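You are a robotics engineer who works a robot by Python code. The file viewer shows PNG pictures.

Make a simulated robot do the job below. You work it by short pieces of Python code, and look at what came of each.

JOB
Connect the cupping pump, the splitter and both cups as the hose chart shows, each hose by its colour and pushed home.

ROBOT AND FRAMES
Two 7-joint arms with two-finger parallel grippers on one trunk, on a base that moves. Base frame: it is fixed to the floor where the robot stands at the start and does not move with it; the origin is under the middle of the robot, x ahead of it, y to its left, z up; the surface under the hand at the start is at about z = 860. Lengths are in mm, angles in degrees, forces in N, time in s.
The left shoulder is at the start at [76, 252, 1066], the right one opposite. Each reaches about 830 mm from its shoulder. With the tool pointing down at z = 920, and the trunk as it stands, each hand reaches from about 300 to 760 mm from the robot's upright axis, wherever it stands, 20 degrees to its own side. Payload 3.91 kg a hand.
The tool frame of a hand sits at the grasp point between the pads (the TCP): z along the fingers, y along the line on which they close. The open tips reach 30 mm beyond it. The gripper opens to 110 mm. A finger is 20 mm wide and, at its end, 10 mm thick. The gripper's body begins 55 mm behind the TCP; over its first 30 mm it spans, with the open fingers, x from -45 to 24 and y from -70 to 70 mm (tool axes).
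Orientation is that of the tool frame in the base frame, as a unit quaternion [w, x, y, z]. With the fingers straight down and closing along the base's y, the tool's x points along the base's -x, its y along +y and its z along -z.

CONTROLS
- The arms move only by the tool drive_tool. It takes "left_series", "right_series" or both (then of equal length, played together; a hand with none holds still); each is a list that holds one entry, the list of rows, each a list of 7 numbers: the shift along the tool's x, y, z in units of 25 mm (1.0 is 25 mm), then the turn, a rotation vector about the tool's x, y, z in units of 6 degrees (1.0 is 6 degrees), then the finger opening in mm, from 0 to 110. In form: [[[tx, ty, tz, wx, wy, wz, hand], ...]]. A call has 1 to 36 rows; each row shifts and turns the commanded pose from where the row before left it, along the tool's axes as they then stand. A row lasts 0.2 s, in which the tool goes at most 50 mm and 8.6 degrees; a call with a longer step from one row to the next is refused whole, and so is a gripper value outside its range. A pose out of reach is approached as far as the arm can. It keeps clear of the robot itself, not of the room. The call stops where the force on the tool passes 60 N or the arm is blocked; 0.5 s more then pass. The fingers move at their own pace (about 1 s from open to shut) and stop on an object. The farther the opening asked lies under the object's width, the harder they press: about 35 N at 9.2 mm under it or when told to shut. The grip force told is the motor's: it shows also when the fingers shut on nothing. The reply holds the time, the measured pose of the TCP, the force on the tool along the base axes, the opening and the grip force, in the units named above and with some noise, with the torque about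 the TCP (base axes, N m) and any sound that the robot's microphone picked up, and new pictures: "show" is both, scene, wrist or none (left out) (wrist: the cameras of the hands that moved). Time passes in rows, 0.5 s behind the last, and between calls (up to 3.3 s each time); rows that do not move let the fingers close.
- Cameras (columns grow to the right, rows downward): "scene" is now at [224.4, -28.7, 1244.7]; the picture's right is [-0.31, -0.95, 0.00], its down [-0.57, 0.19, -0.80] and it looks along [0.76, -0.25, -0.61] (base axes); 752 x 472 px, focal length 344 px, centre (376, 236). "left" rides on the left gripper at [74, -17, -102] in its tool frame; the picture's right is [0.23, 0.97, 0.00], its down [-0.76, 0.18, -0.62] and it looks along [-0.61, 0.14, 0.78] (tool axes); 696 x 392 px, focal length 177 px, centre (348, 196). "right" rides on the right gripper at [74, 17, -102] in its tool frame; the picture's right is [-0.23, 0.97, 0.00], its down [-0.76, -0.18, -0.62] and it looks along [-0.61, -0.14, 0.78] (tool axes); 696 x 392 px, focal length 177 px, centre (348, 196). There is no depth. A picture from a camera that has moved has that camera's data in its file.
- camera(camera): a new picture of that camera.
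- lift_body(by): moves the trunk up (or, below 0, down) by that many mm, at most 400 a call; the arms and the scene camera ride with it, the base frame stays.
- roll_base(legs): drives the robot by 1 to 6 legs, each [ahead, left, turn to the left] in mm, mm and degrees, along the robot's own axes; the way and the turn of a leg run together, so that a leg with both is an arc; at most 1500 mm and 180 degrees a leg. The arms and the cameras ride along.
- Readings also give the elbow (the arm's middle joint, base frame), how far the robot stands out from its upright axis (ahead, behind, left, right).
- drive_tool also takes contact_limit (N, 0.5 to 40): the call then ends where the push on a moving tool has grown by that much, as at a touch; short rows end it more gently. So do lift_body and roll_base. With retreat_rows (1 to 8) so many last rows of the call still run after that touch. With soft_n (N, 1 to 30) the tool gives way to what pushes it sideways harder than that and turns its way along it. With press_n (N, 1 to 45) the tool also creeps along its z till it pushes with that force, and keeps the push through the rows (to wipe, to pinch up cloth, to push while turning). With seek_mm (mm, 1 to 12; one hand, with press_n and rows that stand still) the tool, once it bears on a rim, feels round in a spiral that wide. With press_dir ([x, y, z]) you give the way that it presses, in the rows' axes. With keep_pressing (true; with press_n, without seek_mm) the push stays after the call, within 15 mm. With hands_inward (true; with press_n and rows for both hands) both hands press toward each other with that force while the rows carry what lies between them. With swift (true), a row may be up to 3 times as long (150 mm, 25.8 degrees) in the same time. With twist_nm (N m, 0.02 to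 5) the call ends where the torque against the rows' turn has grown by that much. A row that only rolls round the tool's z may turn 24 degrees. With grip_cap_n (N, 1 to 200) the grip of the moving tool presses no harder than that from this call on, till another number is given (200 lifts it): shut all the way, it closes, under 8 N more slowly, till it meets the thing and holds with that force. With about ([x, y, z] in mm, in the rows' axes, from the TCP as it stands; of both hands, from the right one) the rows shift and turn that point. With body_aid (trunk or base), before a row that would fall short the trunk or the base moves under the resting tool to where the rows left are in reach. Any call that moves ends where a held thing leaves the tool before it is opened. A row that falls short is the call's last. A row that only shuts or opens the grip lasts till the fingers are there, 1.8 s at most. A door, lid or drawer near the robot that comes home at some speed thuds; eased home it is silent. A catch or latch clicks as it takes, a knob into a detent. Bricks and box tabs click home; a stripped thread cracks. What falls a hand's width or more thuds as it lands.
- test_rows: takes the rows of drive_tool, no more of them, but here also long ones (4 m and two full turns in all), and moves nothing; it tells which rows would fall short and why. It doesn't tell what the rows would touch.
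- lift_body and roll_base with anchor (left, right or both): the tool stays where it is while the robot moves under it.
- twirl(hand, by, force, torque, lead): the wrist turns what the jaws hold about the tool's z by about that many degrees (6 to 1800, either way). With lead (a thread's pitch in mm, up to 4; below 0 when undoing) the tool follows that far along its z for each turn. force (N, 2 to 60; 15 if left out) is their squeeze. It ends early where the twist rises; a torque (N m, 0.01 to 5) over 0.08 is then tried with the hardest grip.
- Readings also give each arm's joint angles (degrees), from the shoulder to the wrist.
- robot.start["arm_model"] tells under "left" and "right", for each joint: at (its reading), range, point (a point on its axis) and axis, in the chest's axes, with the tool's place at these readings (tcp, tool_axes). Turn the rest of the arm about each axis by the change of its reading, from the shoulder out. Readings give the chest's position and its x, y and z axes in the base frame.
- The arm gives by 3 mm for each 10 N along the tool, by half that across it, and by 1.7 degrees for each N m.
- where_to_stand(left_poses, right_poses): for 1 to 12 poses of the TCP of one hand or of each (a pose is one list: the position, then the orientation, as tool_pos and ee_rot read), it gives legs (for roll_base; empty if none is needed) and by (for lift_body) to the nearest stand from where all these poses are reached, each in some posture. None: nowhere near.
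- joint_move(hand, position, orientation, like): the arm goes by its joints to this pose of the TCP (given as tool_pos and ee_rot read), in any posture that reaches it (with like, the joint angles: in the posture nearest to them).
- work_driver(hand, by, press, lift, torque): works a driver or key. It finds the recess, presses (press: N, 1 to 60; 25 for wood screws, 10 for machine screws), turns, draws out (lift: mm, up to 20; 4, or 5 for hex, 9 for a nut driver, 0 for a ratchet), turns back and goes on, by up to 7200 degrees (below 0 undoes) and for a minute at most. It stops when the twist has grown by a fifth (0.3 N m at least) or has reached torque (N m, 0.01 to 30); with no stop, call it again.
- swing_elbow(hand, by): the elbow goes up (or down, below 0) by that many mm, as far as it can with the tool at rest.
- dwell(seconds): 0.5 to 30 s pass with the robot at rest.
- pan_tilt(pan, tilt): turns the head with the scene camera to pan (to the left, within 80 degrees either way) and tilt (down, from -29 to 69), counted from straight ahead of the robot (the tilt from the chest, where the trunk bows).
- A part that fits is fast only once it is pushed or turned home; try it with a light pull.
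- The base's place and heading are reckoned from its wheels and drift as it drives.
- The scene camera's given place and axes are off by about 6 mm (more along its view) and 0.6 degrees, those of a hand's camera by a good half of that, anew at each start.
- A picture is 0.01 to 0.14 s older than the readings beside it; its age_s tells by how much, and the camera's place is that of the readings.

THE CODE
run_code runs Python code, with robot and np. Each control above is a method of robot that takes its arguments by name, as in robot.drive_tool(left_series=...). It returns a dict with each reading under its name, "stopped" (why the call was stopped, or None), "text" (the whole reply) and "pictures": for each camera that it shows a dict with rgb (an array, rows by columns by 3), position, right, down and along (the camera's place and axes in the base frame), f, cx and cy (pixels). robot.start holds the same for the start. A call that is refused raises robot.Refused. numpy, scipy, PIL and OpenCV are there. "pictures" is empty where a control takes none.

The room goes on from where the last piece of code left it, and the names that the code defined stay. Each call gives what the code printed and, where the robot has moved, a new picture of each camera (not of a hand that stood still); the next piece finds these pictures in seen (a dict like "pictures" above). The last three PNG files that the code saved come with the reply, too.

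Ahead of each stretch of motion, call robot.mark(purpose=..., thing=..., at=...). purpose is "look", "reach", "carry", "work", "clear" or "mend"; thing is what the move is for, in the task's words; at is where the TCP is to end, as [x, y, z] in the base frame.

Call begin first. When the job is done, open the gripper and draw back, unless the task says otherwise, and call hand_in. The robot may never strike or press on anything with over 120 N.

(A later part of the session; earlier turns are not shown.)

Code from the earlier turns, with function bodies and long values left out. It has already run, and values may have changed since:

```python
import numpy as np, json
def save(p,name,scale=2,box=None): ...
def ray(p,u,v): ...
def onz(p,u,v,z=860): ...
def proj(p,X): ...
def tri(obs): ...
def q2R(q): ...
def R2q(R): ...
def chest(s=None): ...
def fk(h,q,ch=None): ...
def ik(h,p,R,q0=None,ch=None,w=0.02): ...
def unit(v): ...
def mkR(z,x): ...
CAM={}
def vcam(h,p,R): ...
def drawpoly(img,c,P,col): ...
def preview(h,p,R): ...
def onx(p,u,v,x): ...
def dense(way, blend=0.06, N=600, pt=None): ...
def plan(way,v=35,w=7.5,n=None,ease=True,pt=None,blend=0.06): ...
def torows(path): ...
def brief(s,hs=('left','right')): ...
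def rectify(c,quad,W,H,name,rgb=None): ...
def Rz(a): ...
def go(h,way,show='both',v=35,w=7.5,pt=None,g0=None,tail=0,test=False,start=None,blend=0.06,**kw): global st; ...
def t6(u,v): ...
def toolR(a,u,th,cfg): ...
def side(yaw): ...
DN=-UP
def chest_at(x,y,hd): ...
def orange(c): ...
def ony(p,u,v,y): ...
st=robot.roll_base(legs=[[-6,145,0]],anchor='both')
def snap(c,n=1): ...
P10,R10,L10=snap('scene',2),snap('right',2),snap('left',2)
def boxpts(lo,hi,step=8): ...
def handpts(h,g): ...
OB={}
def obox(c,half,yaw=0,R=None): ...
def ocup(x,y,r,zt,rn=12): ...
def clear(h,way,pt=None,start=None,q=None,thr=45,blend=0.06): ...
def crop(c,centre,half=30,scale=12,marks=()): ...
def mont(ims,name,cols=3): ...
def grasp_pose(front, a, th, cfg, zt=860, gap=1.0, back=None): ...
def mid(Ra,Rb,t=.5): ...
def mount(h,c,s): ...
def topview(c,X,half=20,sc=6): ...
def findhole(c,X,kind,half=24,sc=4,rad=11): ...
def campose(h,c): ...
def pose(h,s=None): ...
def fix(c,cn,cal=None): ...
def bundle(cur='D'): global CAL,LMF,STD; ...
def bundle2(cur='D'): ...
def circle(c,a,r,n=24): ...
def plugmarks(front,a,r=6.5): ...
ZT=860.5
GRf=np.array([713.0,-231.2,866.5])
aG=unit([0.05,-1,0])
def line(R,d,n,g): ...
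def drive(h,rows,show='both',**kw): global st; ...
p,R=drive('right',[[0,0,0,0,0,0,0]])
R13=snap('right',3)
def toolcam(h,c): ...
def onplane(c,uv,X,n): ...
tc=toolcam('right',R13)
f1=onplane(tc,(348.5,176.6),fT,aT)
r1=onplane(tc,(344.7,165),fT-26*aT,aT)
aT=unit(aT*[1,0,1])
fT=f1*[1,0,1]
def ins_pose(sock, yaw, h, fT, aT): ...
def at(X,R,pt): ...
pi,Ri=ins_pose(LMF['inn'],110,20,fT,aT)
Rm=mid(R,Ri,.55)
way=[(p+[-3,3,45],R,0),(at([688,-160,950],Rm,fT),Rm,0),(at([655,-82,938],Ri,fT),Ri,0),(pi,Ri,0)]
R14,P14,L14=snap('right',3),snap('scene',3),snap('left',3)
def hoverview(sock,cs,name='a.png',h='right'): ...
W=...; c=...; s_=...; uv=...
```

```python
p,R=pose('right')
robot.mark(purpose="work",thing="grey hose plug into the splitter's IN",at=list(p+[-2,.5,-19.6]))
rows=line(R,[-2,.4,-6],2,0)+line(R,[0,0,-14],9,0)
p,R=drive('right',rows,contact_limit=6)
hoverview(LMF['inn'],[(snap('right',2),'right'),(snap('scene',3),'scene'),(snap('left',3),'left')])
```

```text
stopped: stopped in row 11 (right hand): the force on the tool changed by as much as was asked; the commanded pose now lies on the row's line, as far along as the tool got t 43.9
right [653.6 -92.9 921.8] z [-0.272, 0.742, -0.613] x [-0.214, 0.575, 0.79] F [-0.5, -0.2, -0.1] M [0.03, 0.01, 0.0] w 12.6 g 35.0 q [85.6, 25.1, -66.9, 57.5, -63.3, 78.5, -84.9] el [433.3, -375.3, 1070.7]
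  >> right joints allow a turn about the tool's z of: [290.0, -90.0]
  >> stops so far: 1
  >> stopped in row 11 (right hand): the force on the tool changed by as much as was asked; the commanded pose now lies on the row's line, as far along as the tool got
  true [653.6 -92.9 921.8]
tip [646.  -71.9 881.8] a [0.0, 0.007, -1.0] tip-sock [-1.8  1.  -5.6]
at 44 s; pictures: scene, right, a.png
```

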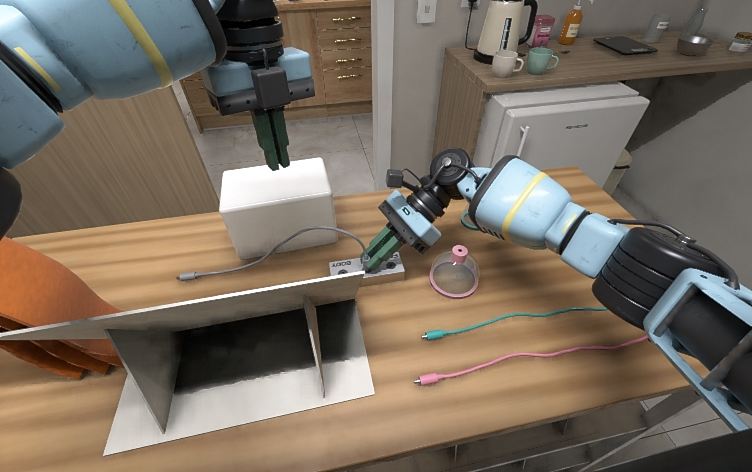

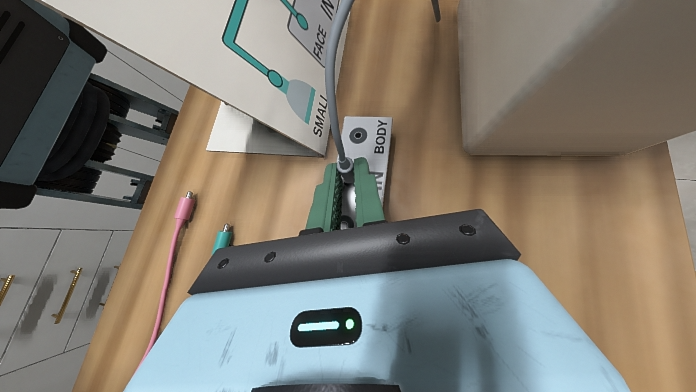

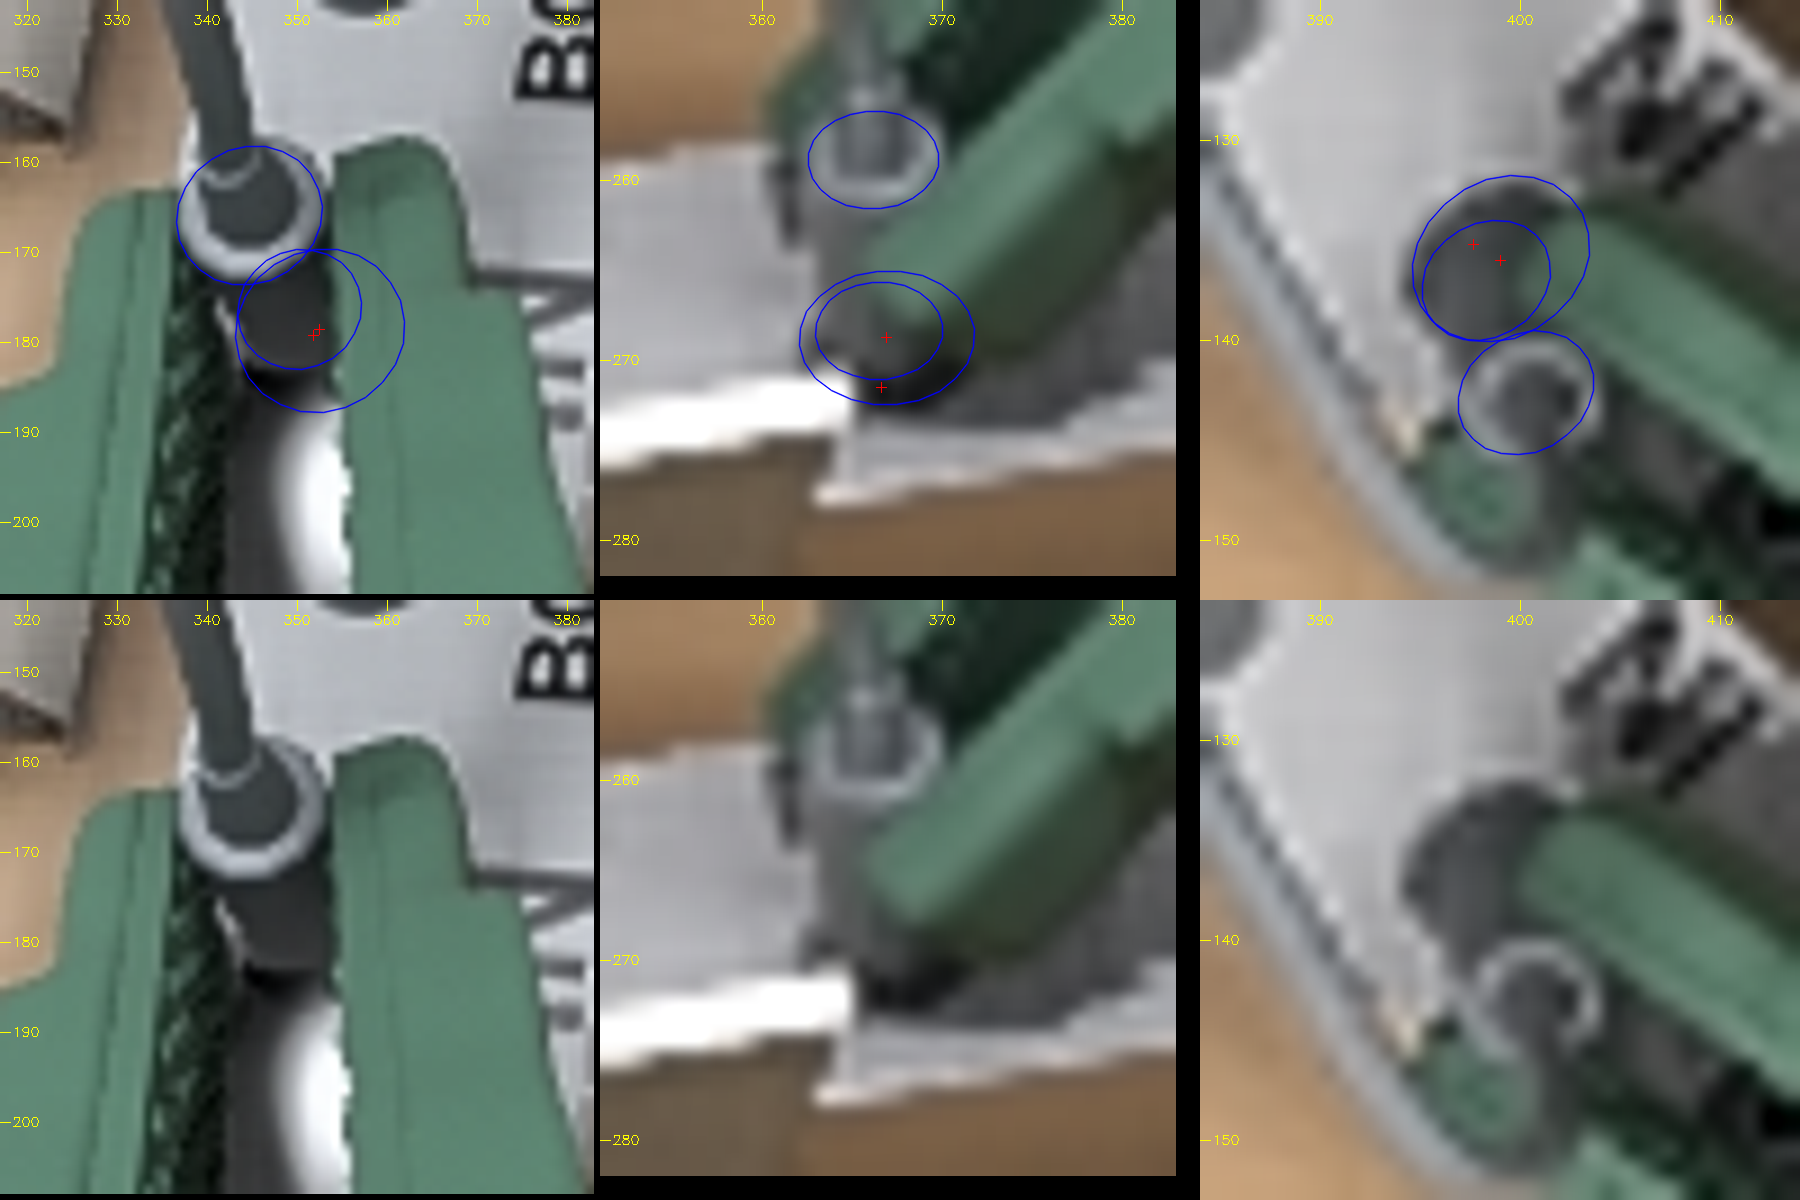

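```python
p,R=drive('right',[[0,0,0,0,0,0,0]]*6,press_n=20,press_dir=[float(x) for x in R.T@DN])
hoverview(LMF['inn'],[(snap('right',2),'right'),(snap('scene',3),'scene'),(snap('left',3),'left')])
```

```text
stopped: None t 45.3
right [652.5 -94.2 917.6] z [-0.275, 0.755, -0.596] x [-0.214, 0.556, 0.803] F [-1.5, -3.3, 21.0] M [0.3, 0.3, 0.04] w 12.6 g 35.0 q [84.9, 24.3, -66.5, 55.2, -62.6, 78.9, -87.1] el [431.0, -372.7, 1064.5]
  >> right joints allow a turn about the tool's z of: [270.0, -80.0]
  >> heard: snap
  >> stops so far: 1
  true [652.5 -94.2 917.6]
tip [644.8 -72.3 878.1] a [-0.001, 0.029, -1.0] tip-sock [-3.   0.5 -9.3]
at 45 s; pictures: scene, right, a.png
```

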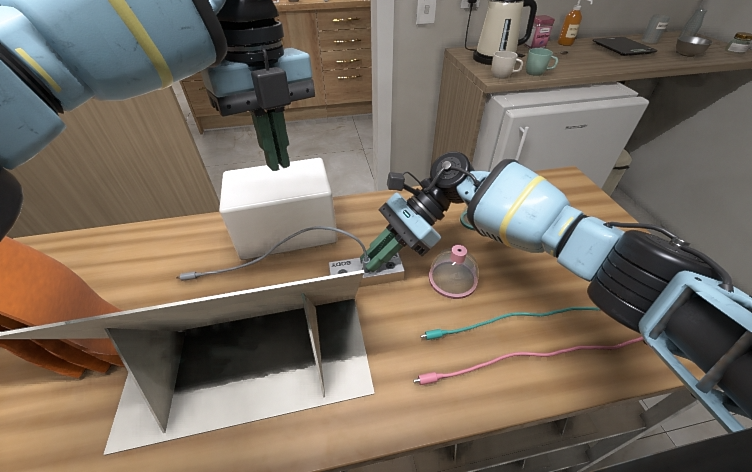

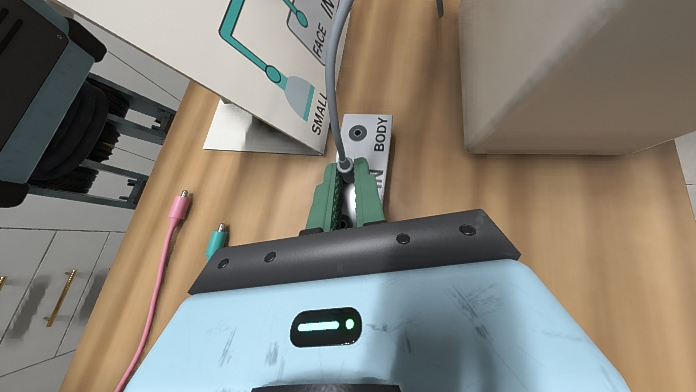

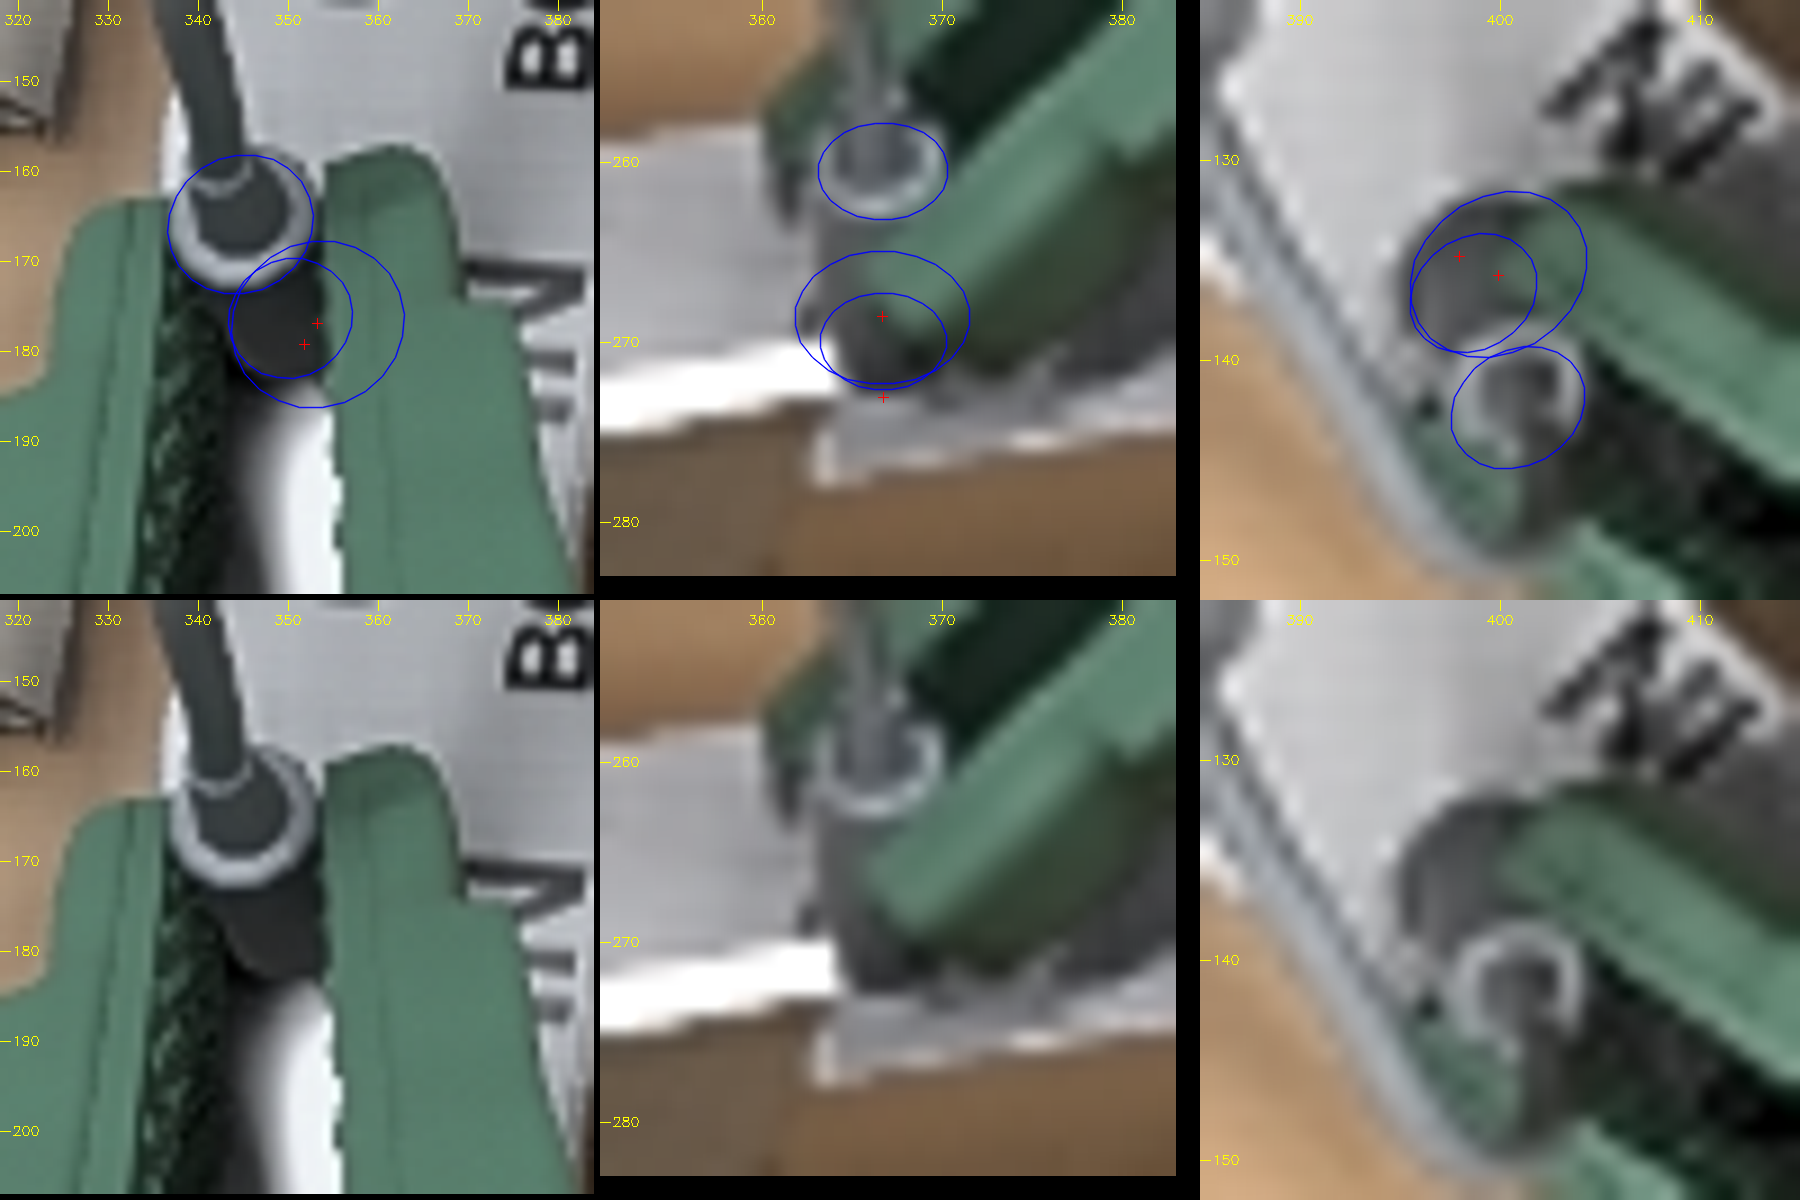

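```python
st=robot.dwell(seconds=0.5);brief(st,['right']);print(pose('right')[0])
```

```text
stopped: None t 45.9
right [652.5 -94.2 917.7] z [-0.275, 0.755, -0.596] x [-0.214, 0.556, 0.803] F [-2.3, -3.7, 20.5] M [0.37, 0.29, 0.06] w 12.6 g 34.9 q [84.9, 24.3, -66.4, 55.2, -62.6, 78.9, -87.1] el [431.0, -372.7, 1064.5]
  >> stops so far: 1
[652.5 -94.2 917.7]
at 46 s; pictures: scene
```

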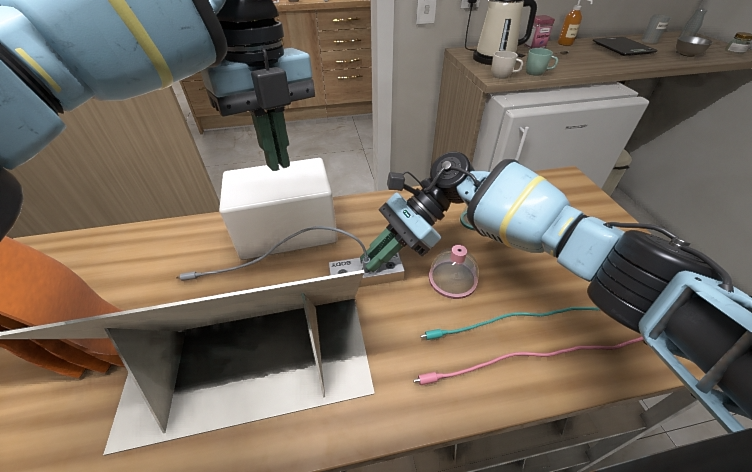

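```python
Z=[[0,0,0,0,0,0,0]]
p,R=drive('right',line(R,[0,0,4.5],2,0)+Z*2,show='none')
```

```text
stopped: None t 46.7
right [653.8 -93.7 917.7] z [-0.271, 0.75, -0.604] x [-0.211, 0.566, 0.797] F [-0.8, -1.0, 11.9] M [0.28, 0.17, 0.07] w 12.6 g 34.8 q [85.0, 24.7, -66.6, 56.3, -63.1, 78.4, -85.9] el [433.4, -372.1, 1065.4]
  >> right joints allow a turn about the tool's z of: [270.0, -90.0]
  >> stops so far: 1
  true [653.8 -93.7 917.7]
at 47 s; pictures: scene
```

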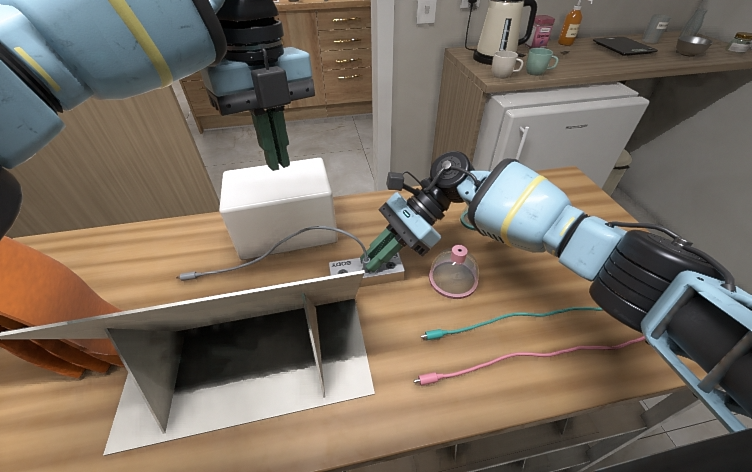

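```python
p,R=drive('right',line(R,[0,0,7.5],3,0)+Z*3,show='none')
c=fix(snap('right',2),'right');uv,W,s_,im=findhole(c,LMF['body'],'ring');print(uv,W-LMF['body'],s_)
```

```text
stopped: None t 48.0
right [653.2 -94.2 916.2] z [-0.267, 0.739, -0.618] x [-0.211, 0.581, 0.786] F [-0.9, 0.3, -3.6] M [-0.07, 0.01, -0.01] w 12.6 g 34.9 q [85.2, 25.0, -67.0, 57.5, -63.8, 78.0, -84.7] el [430.1, -377.4, 1066.6]
  >> right joints allow a turn about the tool's z of: [290.0, -90.0]
  >> stops so far: 1
  true [653.2 -94.2 916.2]
[357.2 132.6] [-1.2 -1.9  0. ] 0.889799358616295
at 48 s; pictures: scene
```

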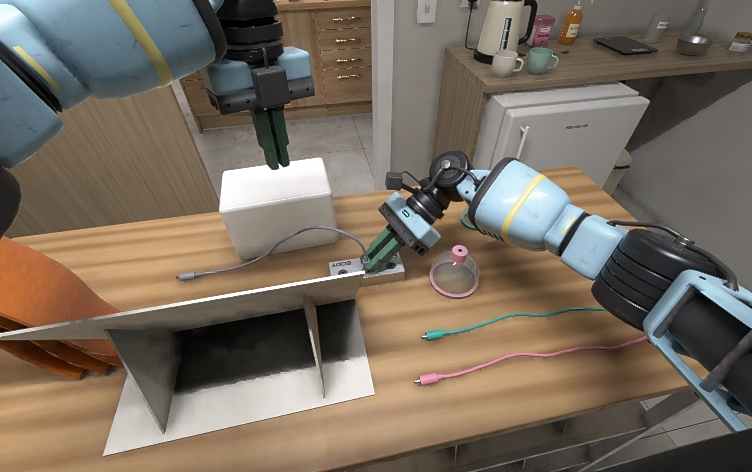

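```python
def boxedges(p,R,lo,hi):
    E=[]
    for ax in range(3):
        o=[i for i in range(3) if i!=ax]
        for a in (lo,hi):
            for b in (lo,hi):
                u=np.zeros(3);u[o[0]]=a[o[0]];u[o[1]]=b[o[1]];v=u.copy();u[ax]=lo[ax];v[ax]=hi[ax];E.append(np.array([p+R@u,p+R@v]))
    return E
p14,R14_=campose('right',R14);E=boxedges(p14,R14_,[-45,-68,-112],[24,68,-55])
p10,R10_=campose('right',R10);E2=boxedges(p10,R10_,[-45,-68,-112],[24,68,-55])
mont([crop(fix(P14,'scene'),(415,210),60,6,E),crop(fix(L14,'left'),(460,185),60,6,E),crop(fix(P10,'scene'),(545,240),90,4,E2)],'a.png')
for uv in ((481,209),(219,249),(520,256),(188,294)): print(onplane(tc,uv,[24,0,0],np.array([1,0,0.])))
TLf=np.array([510,-152.6,867]);aTL=unit([-0.06,1,0])
for th,cfg in ((40,'T'),(50,'T'),(56,'T'),(50,'H')):
    pg,Rg=grasp_pose(TLf,aTL,th,cfg,zt=ZT,gap=0);print(th,cfg);clear('right',[(pg,Rg,28)],start=(pg+[0,0,20],Rg))
    f_,a_=Rg.T@(TLf-pg),Rg.T@aTL
    pi,Ri=ins_pose(LMF['face'],22,0,f_,a_);clear('right',[(pi,Ri,24)],start=(pi+[0,0,40],Ri),q=[98,26,-97,90,-140,64,-111 if cfg=='T' else 60])
```

```text
[ 24.   54.3 -57.5]
[ 24.  -51.8 -57.4]
[ 24.  54. -76.]
[ 24.  -52.3 -76. ]
40 T
clear: finger/table 0@2, body/large 1@2, body/table 28@2, finger/large 41@2 | n 2 q [ 69.   59.8 -69.2 107.4 -69.9  49.3 -63.7] e 0.0 el [ 305.6 -542.5 1071.2]
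clear: finger/split 3@3, body/large 17@3, body/chart 25@3, finger/table 30@3 | n 3 q [  98.1   40.7  -96.5  110.2 -141.4   59.  -112.9] e 0.0 el [ 414.  -455.4 1127.7]
50 T
clear: finger/table 0@2, body/large 7@2, body/table 43@2 | n 2 q [ 72.7  58.1 -70.  110.7 -83.2  55.4 -49.7] e 0.0 el [ 318.9 -535.4 1075.6]
clear: finger/split 3@3, body/large 16@3, body/chart 25@3, finger/table 30@3, cam/table 40@3, finger/large 43@3 | n 3 q [  92.9   43.1  -95.8  113.8 -158.5   56.7 -104.9] e 0.0 el [ 400.4 -467.5 1107.1]
56 T
clear: finger/table 0@2, body/large 11@2 | n 2 q [ 74.4  56.2 -70.  112.2 -89.8  60.5 -42.8] e 0.0 el [ 328.4 -528.2 1075.3]
clear: finger/split 3@3, body/large 16@3, cam/table 23@3, body/chart 25@3, finger/table 30@3, finger/large 41@3 | n 3 q [  65.2   41.1  -63.7  114.4 -164.    59.3 -125.8] e 5.0 el [ 347.4 -464.  1008.1]
50 H
clear: finger/table 0@2, body/large 14@2, cam/table 35@2 | n 2 q [ 128.2   43.6 -147.   120.9 -121.     5.5 -172. ] e 38.7 el [ 399.8 -479.6 1242.2]
clear: finger/split 3@3, body/large 14@3, body/chart 26@3, finger/table 30@3, finger/large 43@3 | n 3 q [  90.7   43.2  -93.   113.7 -158.4   57.3   73.1] e 0.0 el [ 397.  -468.3 1098.9]
at 48 s; pictures: none, as the robot has not moved
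```

View /workdir/runs/start0/a.png

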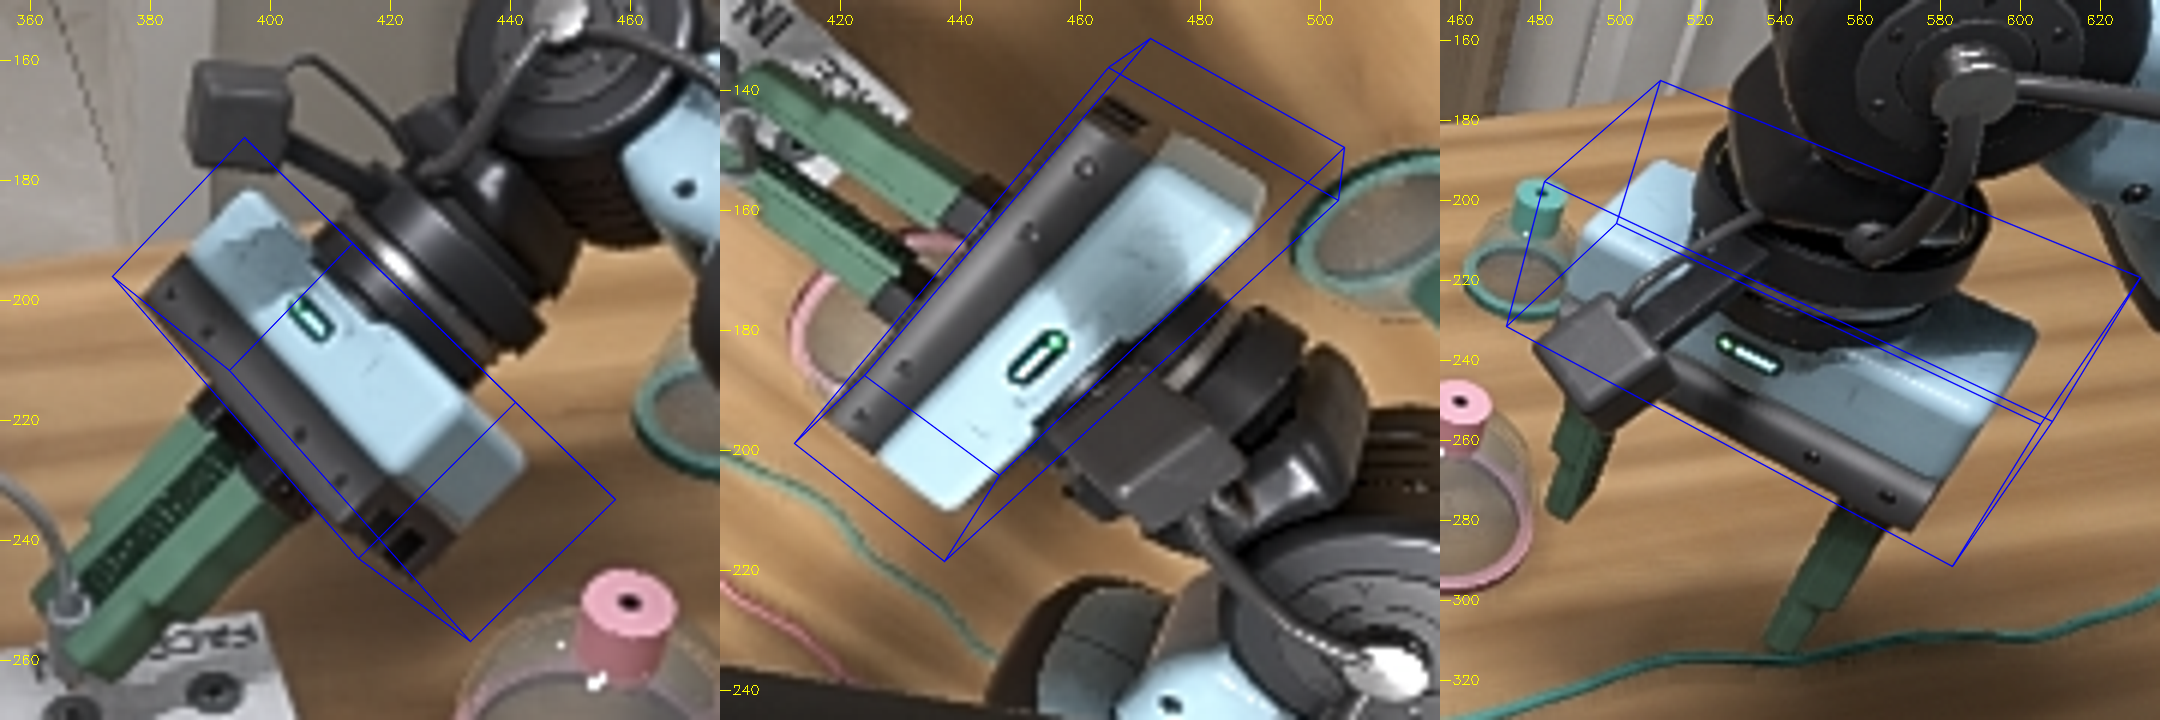

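```python
def handpts(h,g):
    c=CAM[h];M=np.c_[c['right'],c['down'],c['along']]
    d=dict(finger=np.vstack([boxpts([-10,g/2,0],[10,g/2+10,30],5),boxpts([-11,g/2,-55],[11,g/2+16,5],5)]))
    d['finger']=np.vstack([d['finger'],d['finger']*[1,-1,1]])
    d['body']=boxpts([-45,-58,-108],[24,58,-55])
    d['cam']=c['position']+boxpts([-20,-20,-25],[20,20,2])@M.T
    return d
def at_(X,R,pt): return np.array(X,float)-R@pt
p,R=pose('right')
pg,Rg=grasp_pose(TLf,aTL,44,'T',zt=ZT,gap=0)
way=[(p+[9,-24,40],R,28),(np.array([590,-150,972]),mid(R,Rg),30),(pg+[5,0,65],Rg,30),(pg+[0,0,30],Rg,30)]
clear('right',way);go('right',way,test=True)
```

```text
clear: finger/split 2@0, body/large 11@0, finger/table 29@0, body/split 34@0, fore/large 37@0, finger/chart 38@0, flange/large 42@0 | n 16 q [ 73.6  60.7 -68.9 111.5 -74.5  53.3 -54.7] e 0.0 el [ 311.6 -544.9 1086.3]
9 rows; test: every row is in reach
at 48 s; pictures: scene
```

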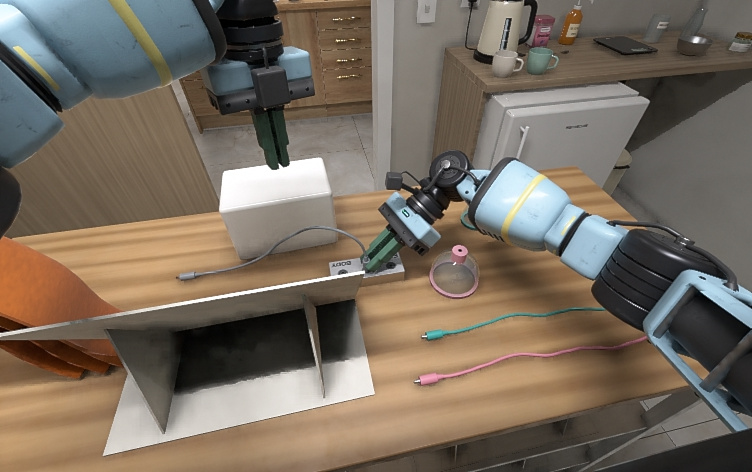

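```python
robot.mark(purpose="clear",thing="grey hose plug",at=list(p))
drive('right',[[0,0,0,0,0,0,28]],show='none')
robot.mark(purpose="reach",thing="teal hose plug",at=list(pg))
go('right',way,v=28)
R15,P15,L15=snap('right',2),snap('scene',2),snap('left',2)
def plugview(f,a,cs,name='a.png',mm=28):
    ims=[];raw=[]
    for c,cn in cs:
        c=fix(c,cn);X=f-10*a;hf=int(np.clip(mm*c['f']/((X-c['position'])@c['along']),15,50));s=600//(2*hf)
        ims.append(crop(c,proj(c,X),hf,s,[circle(f,a,6.5),circle(f-26*a,a,6.5),f+9*a]));raw.append(crop(c,proj(c,X),hf,s))
    mont(ims+raw,name,len(cs))
plugview(TLf,aTL,[(R15,'right'),(P15,'scene')])
plugview(LMF['inn'],DN,[(P15,'scene'),(L15,'left')],'b.png')
```

```text
stopped: None t 48.7
right [654.2 -93.3 918.2] z [-0.267, 0.741, -0.617] x [-0.213, 0.579, 0.787] F [-0.4, 0.0, 0.3] M [-0.01, 0.04, 0.02] w 27.6 g 0.0 q [85.3, 25.0, -67.0, 57.5, -63.8, 78.1, -84.6] el [430.1, -377.4, 1066.6]
  >> right joints allow a turn about the tool's z of: [290.0, -90.0]
  >> stops so far: 1
  true [654.2 -93.3 918.2]
stopped: None t 51.4
right [ 512.1 -184.3  919. ] z [-0.045, 0.723, -0.689] x [-0.042, 0.688, 0.724] F [-0.6, 0.0, 0.2] M [0.01, 0.0, 0.0] w 30.6 g 0.1 q [73.5, 60.5, -68.7, 111.3, -74.1, 53.3, -55.0] el [310.2, -546.3, 1085.3]
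  >> right joints allow a turn about the tool's z of: [230.0, -120.0]
  >> stops so far: 1
  err [ 0.3 -0.8  0.5] [0.4 0.1 0.1] rows 11
at 51 s; pictures: scene, right, a.png, b.png
```

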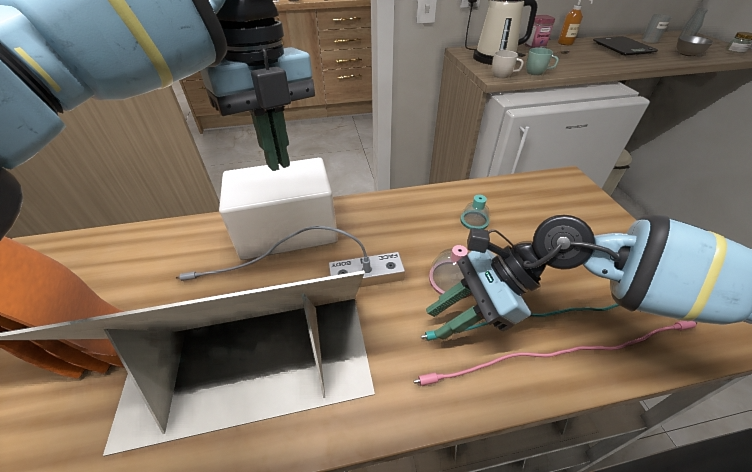

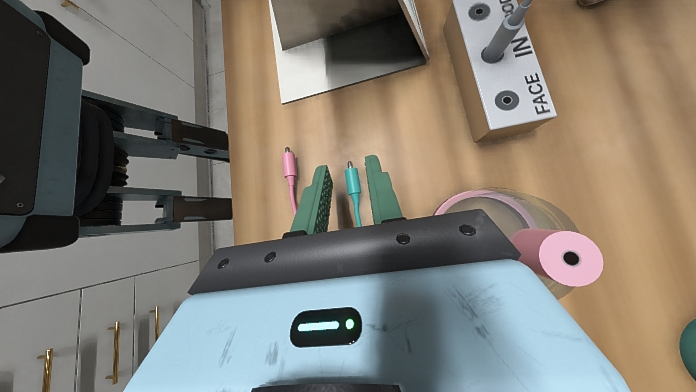

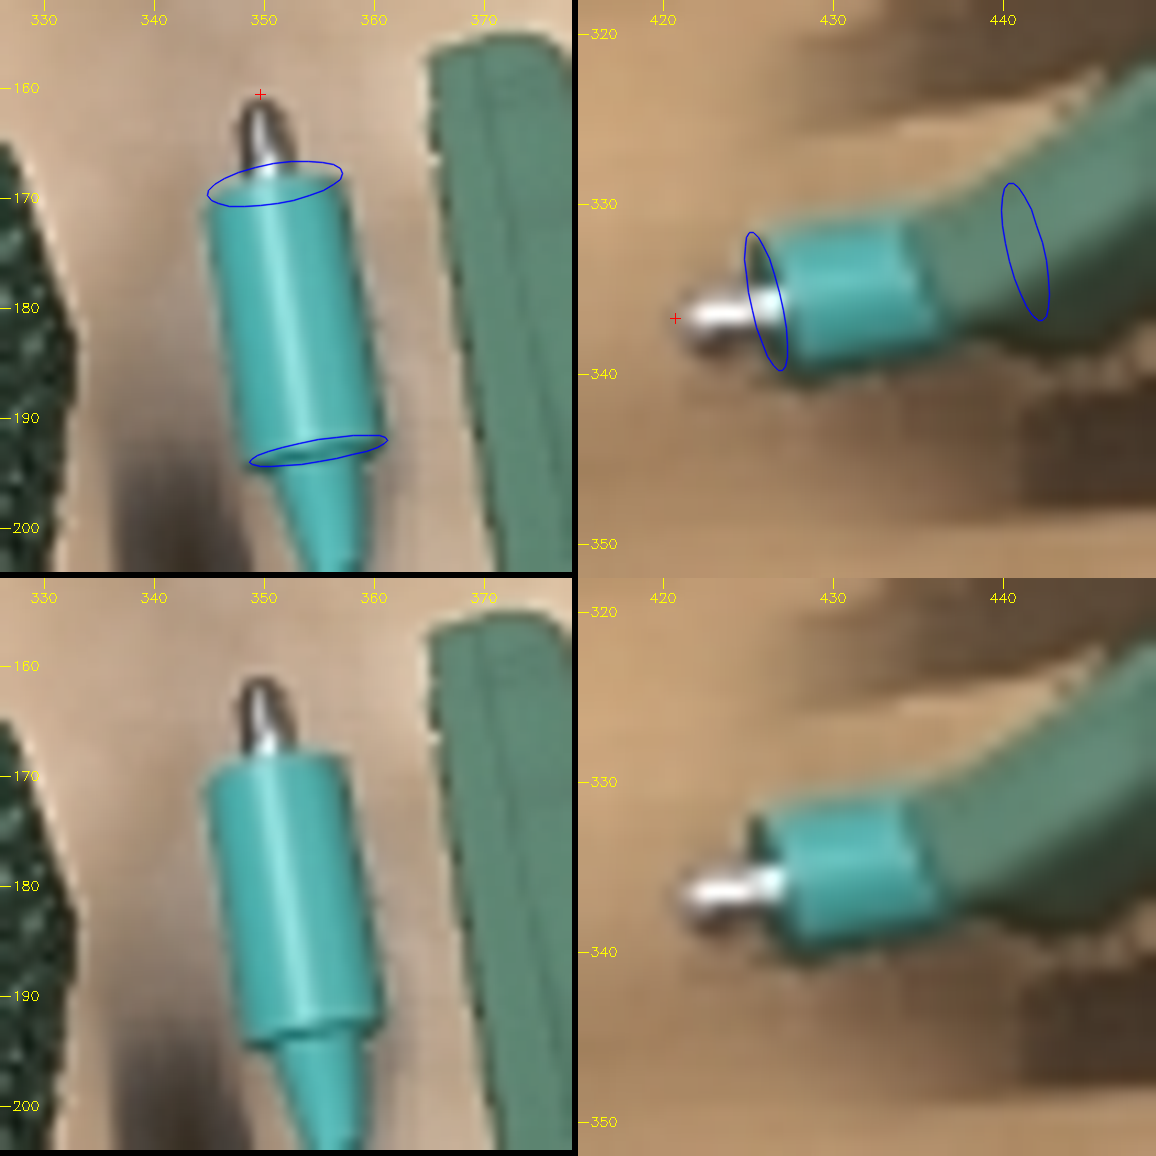

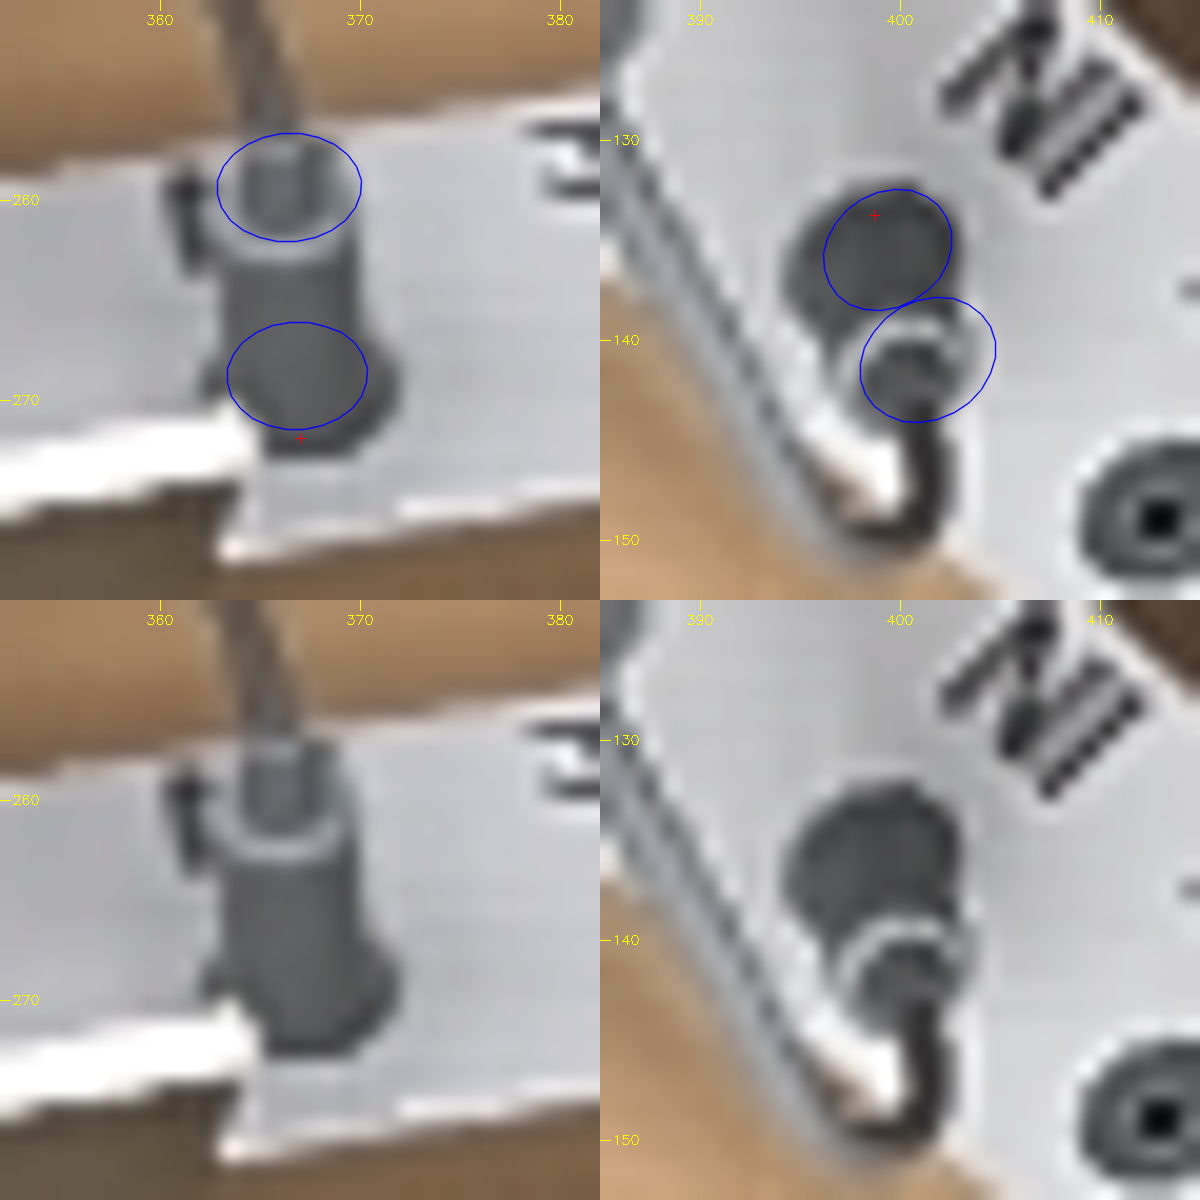

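```python
def descend(h,pg,Rg,g=28):
    p,R=pose(h)
    rows=torows(plan([(p,R,g),(pg+[0,0,2],Rg,g)],v=5,w=2,ease=False))+line(Rg,[0,0,-5.4],6,g)
    p,R=drive(h,rows,contact_limit=2.5,show='none');print('  off',p-pg);return p,R
TLf=np.array([509.8,-153.3,867])
pg,Rg=grasp_pose(TLf,aTL,44,'T',zt=ZT,gap=0,back=17.5)
p,R=descend('right',pg,Rg,30)
if abs(p[2]-pg[2])<3:
    p,R=drive('right',Z)
R16=snap('right',3)
plugview(TLf,aTL,[(R16,'right'),(snap('scene',2),'scene')])
```

```text
stopped: stopped in row 12 (right hand): the force on the tool changed by as much as was asked; the commanded pose now lies on the row's line, as far along as the tool got t 54.2
right [ 510.3 -185.1  886.6] z [-0.045, 0.717, -0.695] x [-0.043, 0.694, 0.719] F [0.1, -0.2, -0.1] M [0.0, 0.01, 0.01] w 30.6 g 0.1 q [70.6, 59.4, -69.7, 109.0, -75.5, 51.5, -57.9] el [307.2, -539.9, 1074.8]
  >> right joints allow a turn about the tool's z of: [270.0, -110.0]
  >> stops so far: 1
  >> stopped in row 12 (right hand): the force on the tool changed by as much as was asked; the commanded pose now lies on the row's line, as far along as the tool got
  true [ 510.3 -185.1  886.6]
  off [-1.4  0.3 -1.9]
stopped: None t 54.8
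right [ 510.3 -185.1  886.6] z [-0.045, 0.717, -0.695] x [-0.043, 0.694, 0.719] F [0.3, 0.0, -0.7] M [0.02, 0.01, 0.02] w 12.1 g 35.2 q [70.6, 59.4, -69.7, 109.0, -75.5, 51.5, -57.8] el [307.2, -539.9, 1074.8]
  >> right joints allow a turn about the tool's z of: [270.0, -110.0]
  >> stops so far: 1
  true [ 510.3 -185.1  886.6]
at 55 s; pictures: scene, right, a.png
```

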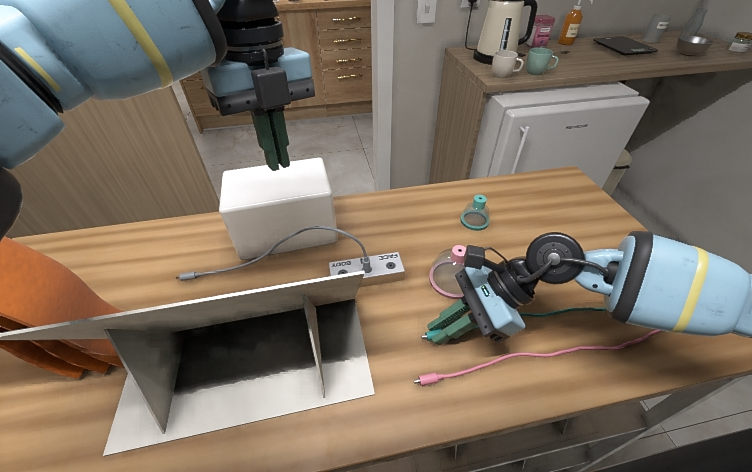

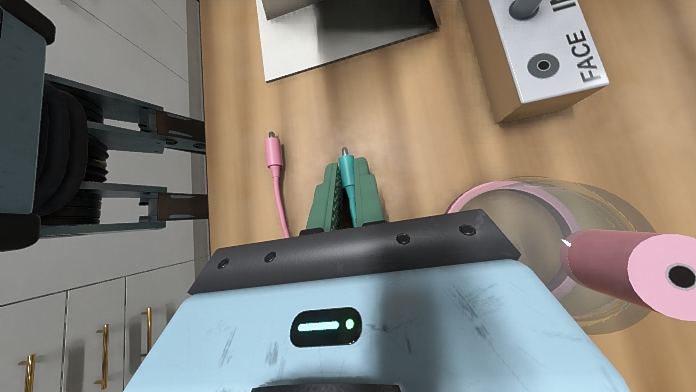

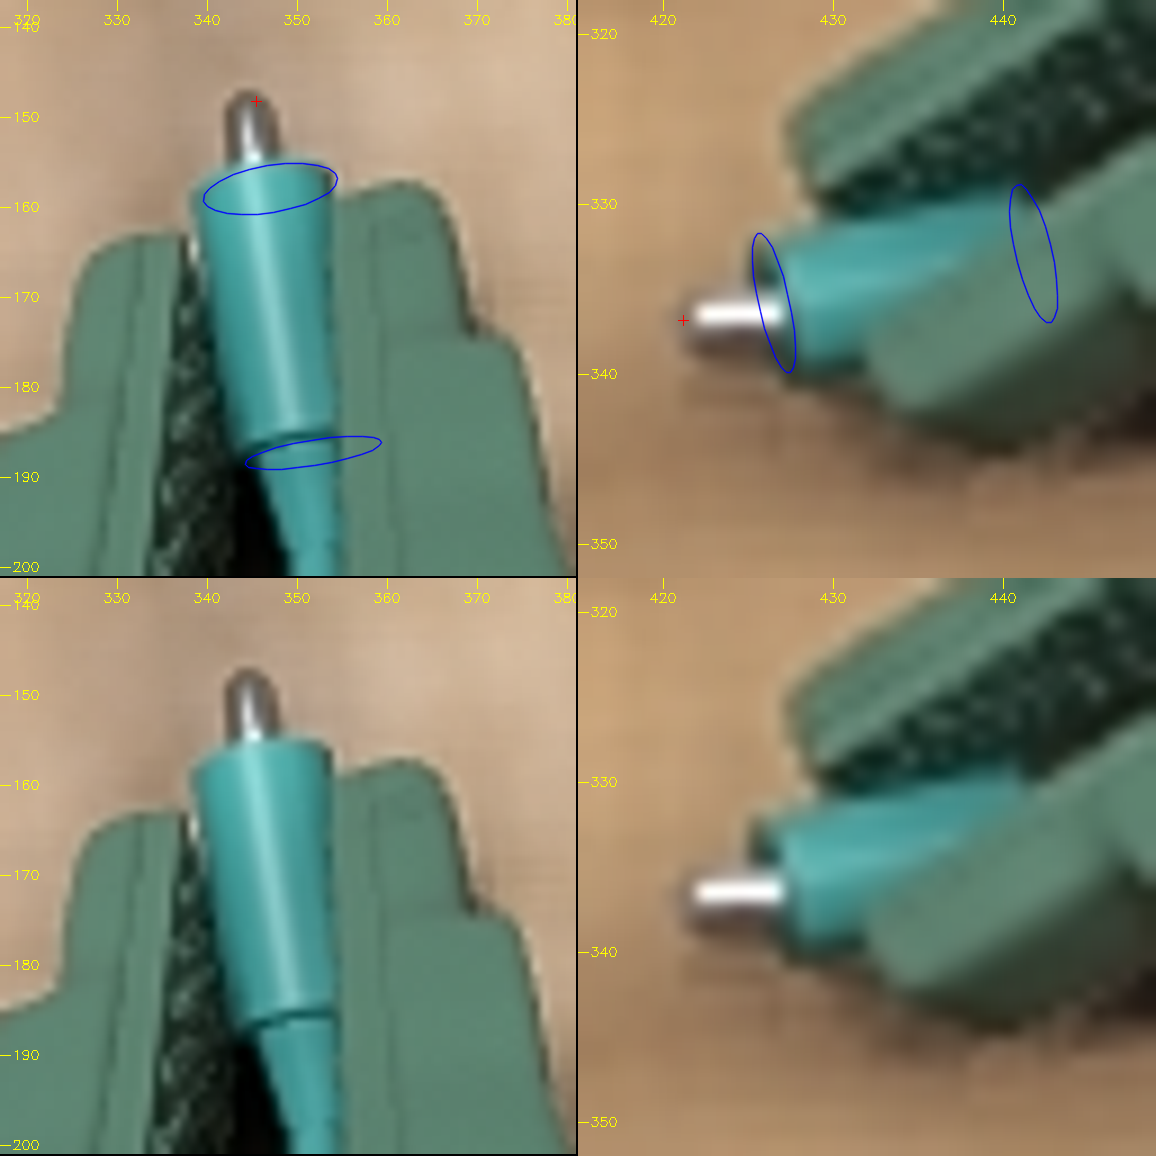

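```python
def inhand(h,c,uv,th,cfg,d=7.7):
    s_,c_=np.sin(np.radians(th)),np.cos(np.radians(th));sg=1 if cfg=='T' else -1
    a=np.array([sg*s_,0,c_]);u=np.array([sg*c_,0,-s_])
    return onplane(toolcam(h,c),uv,np.array([-10*sg,0,30])+d*u,u),a
fT,aT=inhand('right',R16,(346,157.3),44,'T');print(fT,R.T@(TLf-p))
OB['greyplug']=obox(LMF['inn']+[0,0,25],[6.5,6.5,25])
pi,Ri=ins_pose(LMF['face'],27,19,fT,aT)
W=[([512,-160,925],0.03),([560,-205,1000],.3),([660,-215,1015],.62),([722,-170,985],.88),([695,-128,950],1),([654,-119,935],1)]
way=[(at_(X,mid(R,Ri,t),fT),mid(R,Ri,t),0) for X,t in W]+[(pi,Ri,0)]
clear('right',way+[(pi-[0,0,19],Ri,13)],pt=fT);go('right',way,pt=fT,test=True,v=25,w=7)
```

```text
[ 8.2  0.6 37.8] [ 8.   1.5 36.4]
clear: finger/table -2@0, finger/split 5@35, body/large 13@0, finger/greyplug 21@35, body/table 32@0, body/chart 42@35 | n 35 q [  84.6   43.1  -81.3  111.2 -145.6   58.4 -125.3] e 0.0 el [ 388.4 -468.7 1078.9]
26 rows; test: every row is in reach
at 55 s; pictures: scene
```

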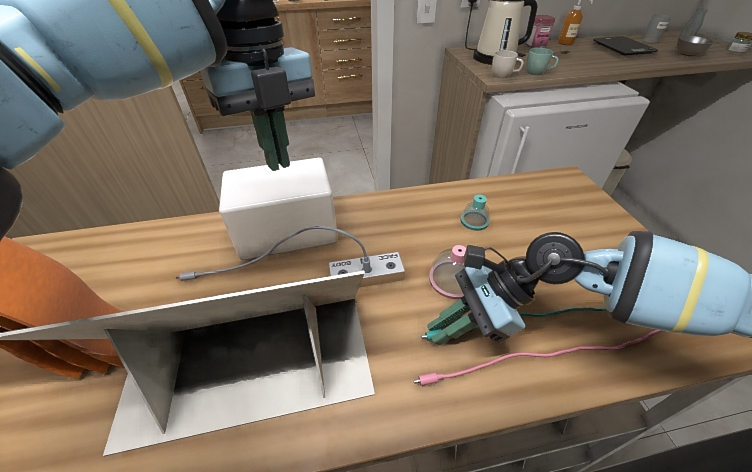

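```python
robot.mark(purpose="carry",thing="teal hose plug to the splitter's FACE",at=list(pi))
go('right',way[:4],pt=fT,v=25,w=7)
P17,L17=snap('scene',2),snap('left',2)
save(P17,'a.png',4,(330,100,752,400));save(L17,'b.png',5,(330,50,660,270))
```

```text
stopped: None t 59.4
right [ 708.6 -181.3 1018.8] z [0.534, 0.287, -0.795] x [-0.803, -0.124, -0.584] F [0.3, -0.2, -0.5] M [0.01, -0.03, 0.01] w 12.5 g 34.7 q [96.1, 42.9, -72.7, 96.0, -117.4, 64.8, -135.0] el [409.2, -471.5, 1131.5]
  >> right joints allow a turn about the tool's z of: [350.0, -40.0]
  >> stops so far: 1
  err [-0.1 -0.7 -0.9] [-0.1 -0.1 -0.3] rows 21
at 59 s; pictures: scene, right, a.png, b.png
```

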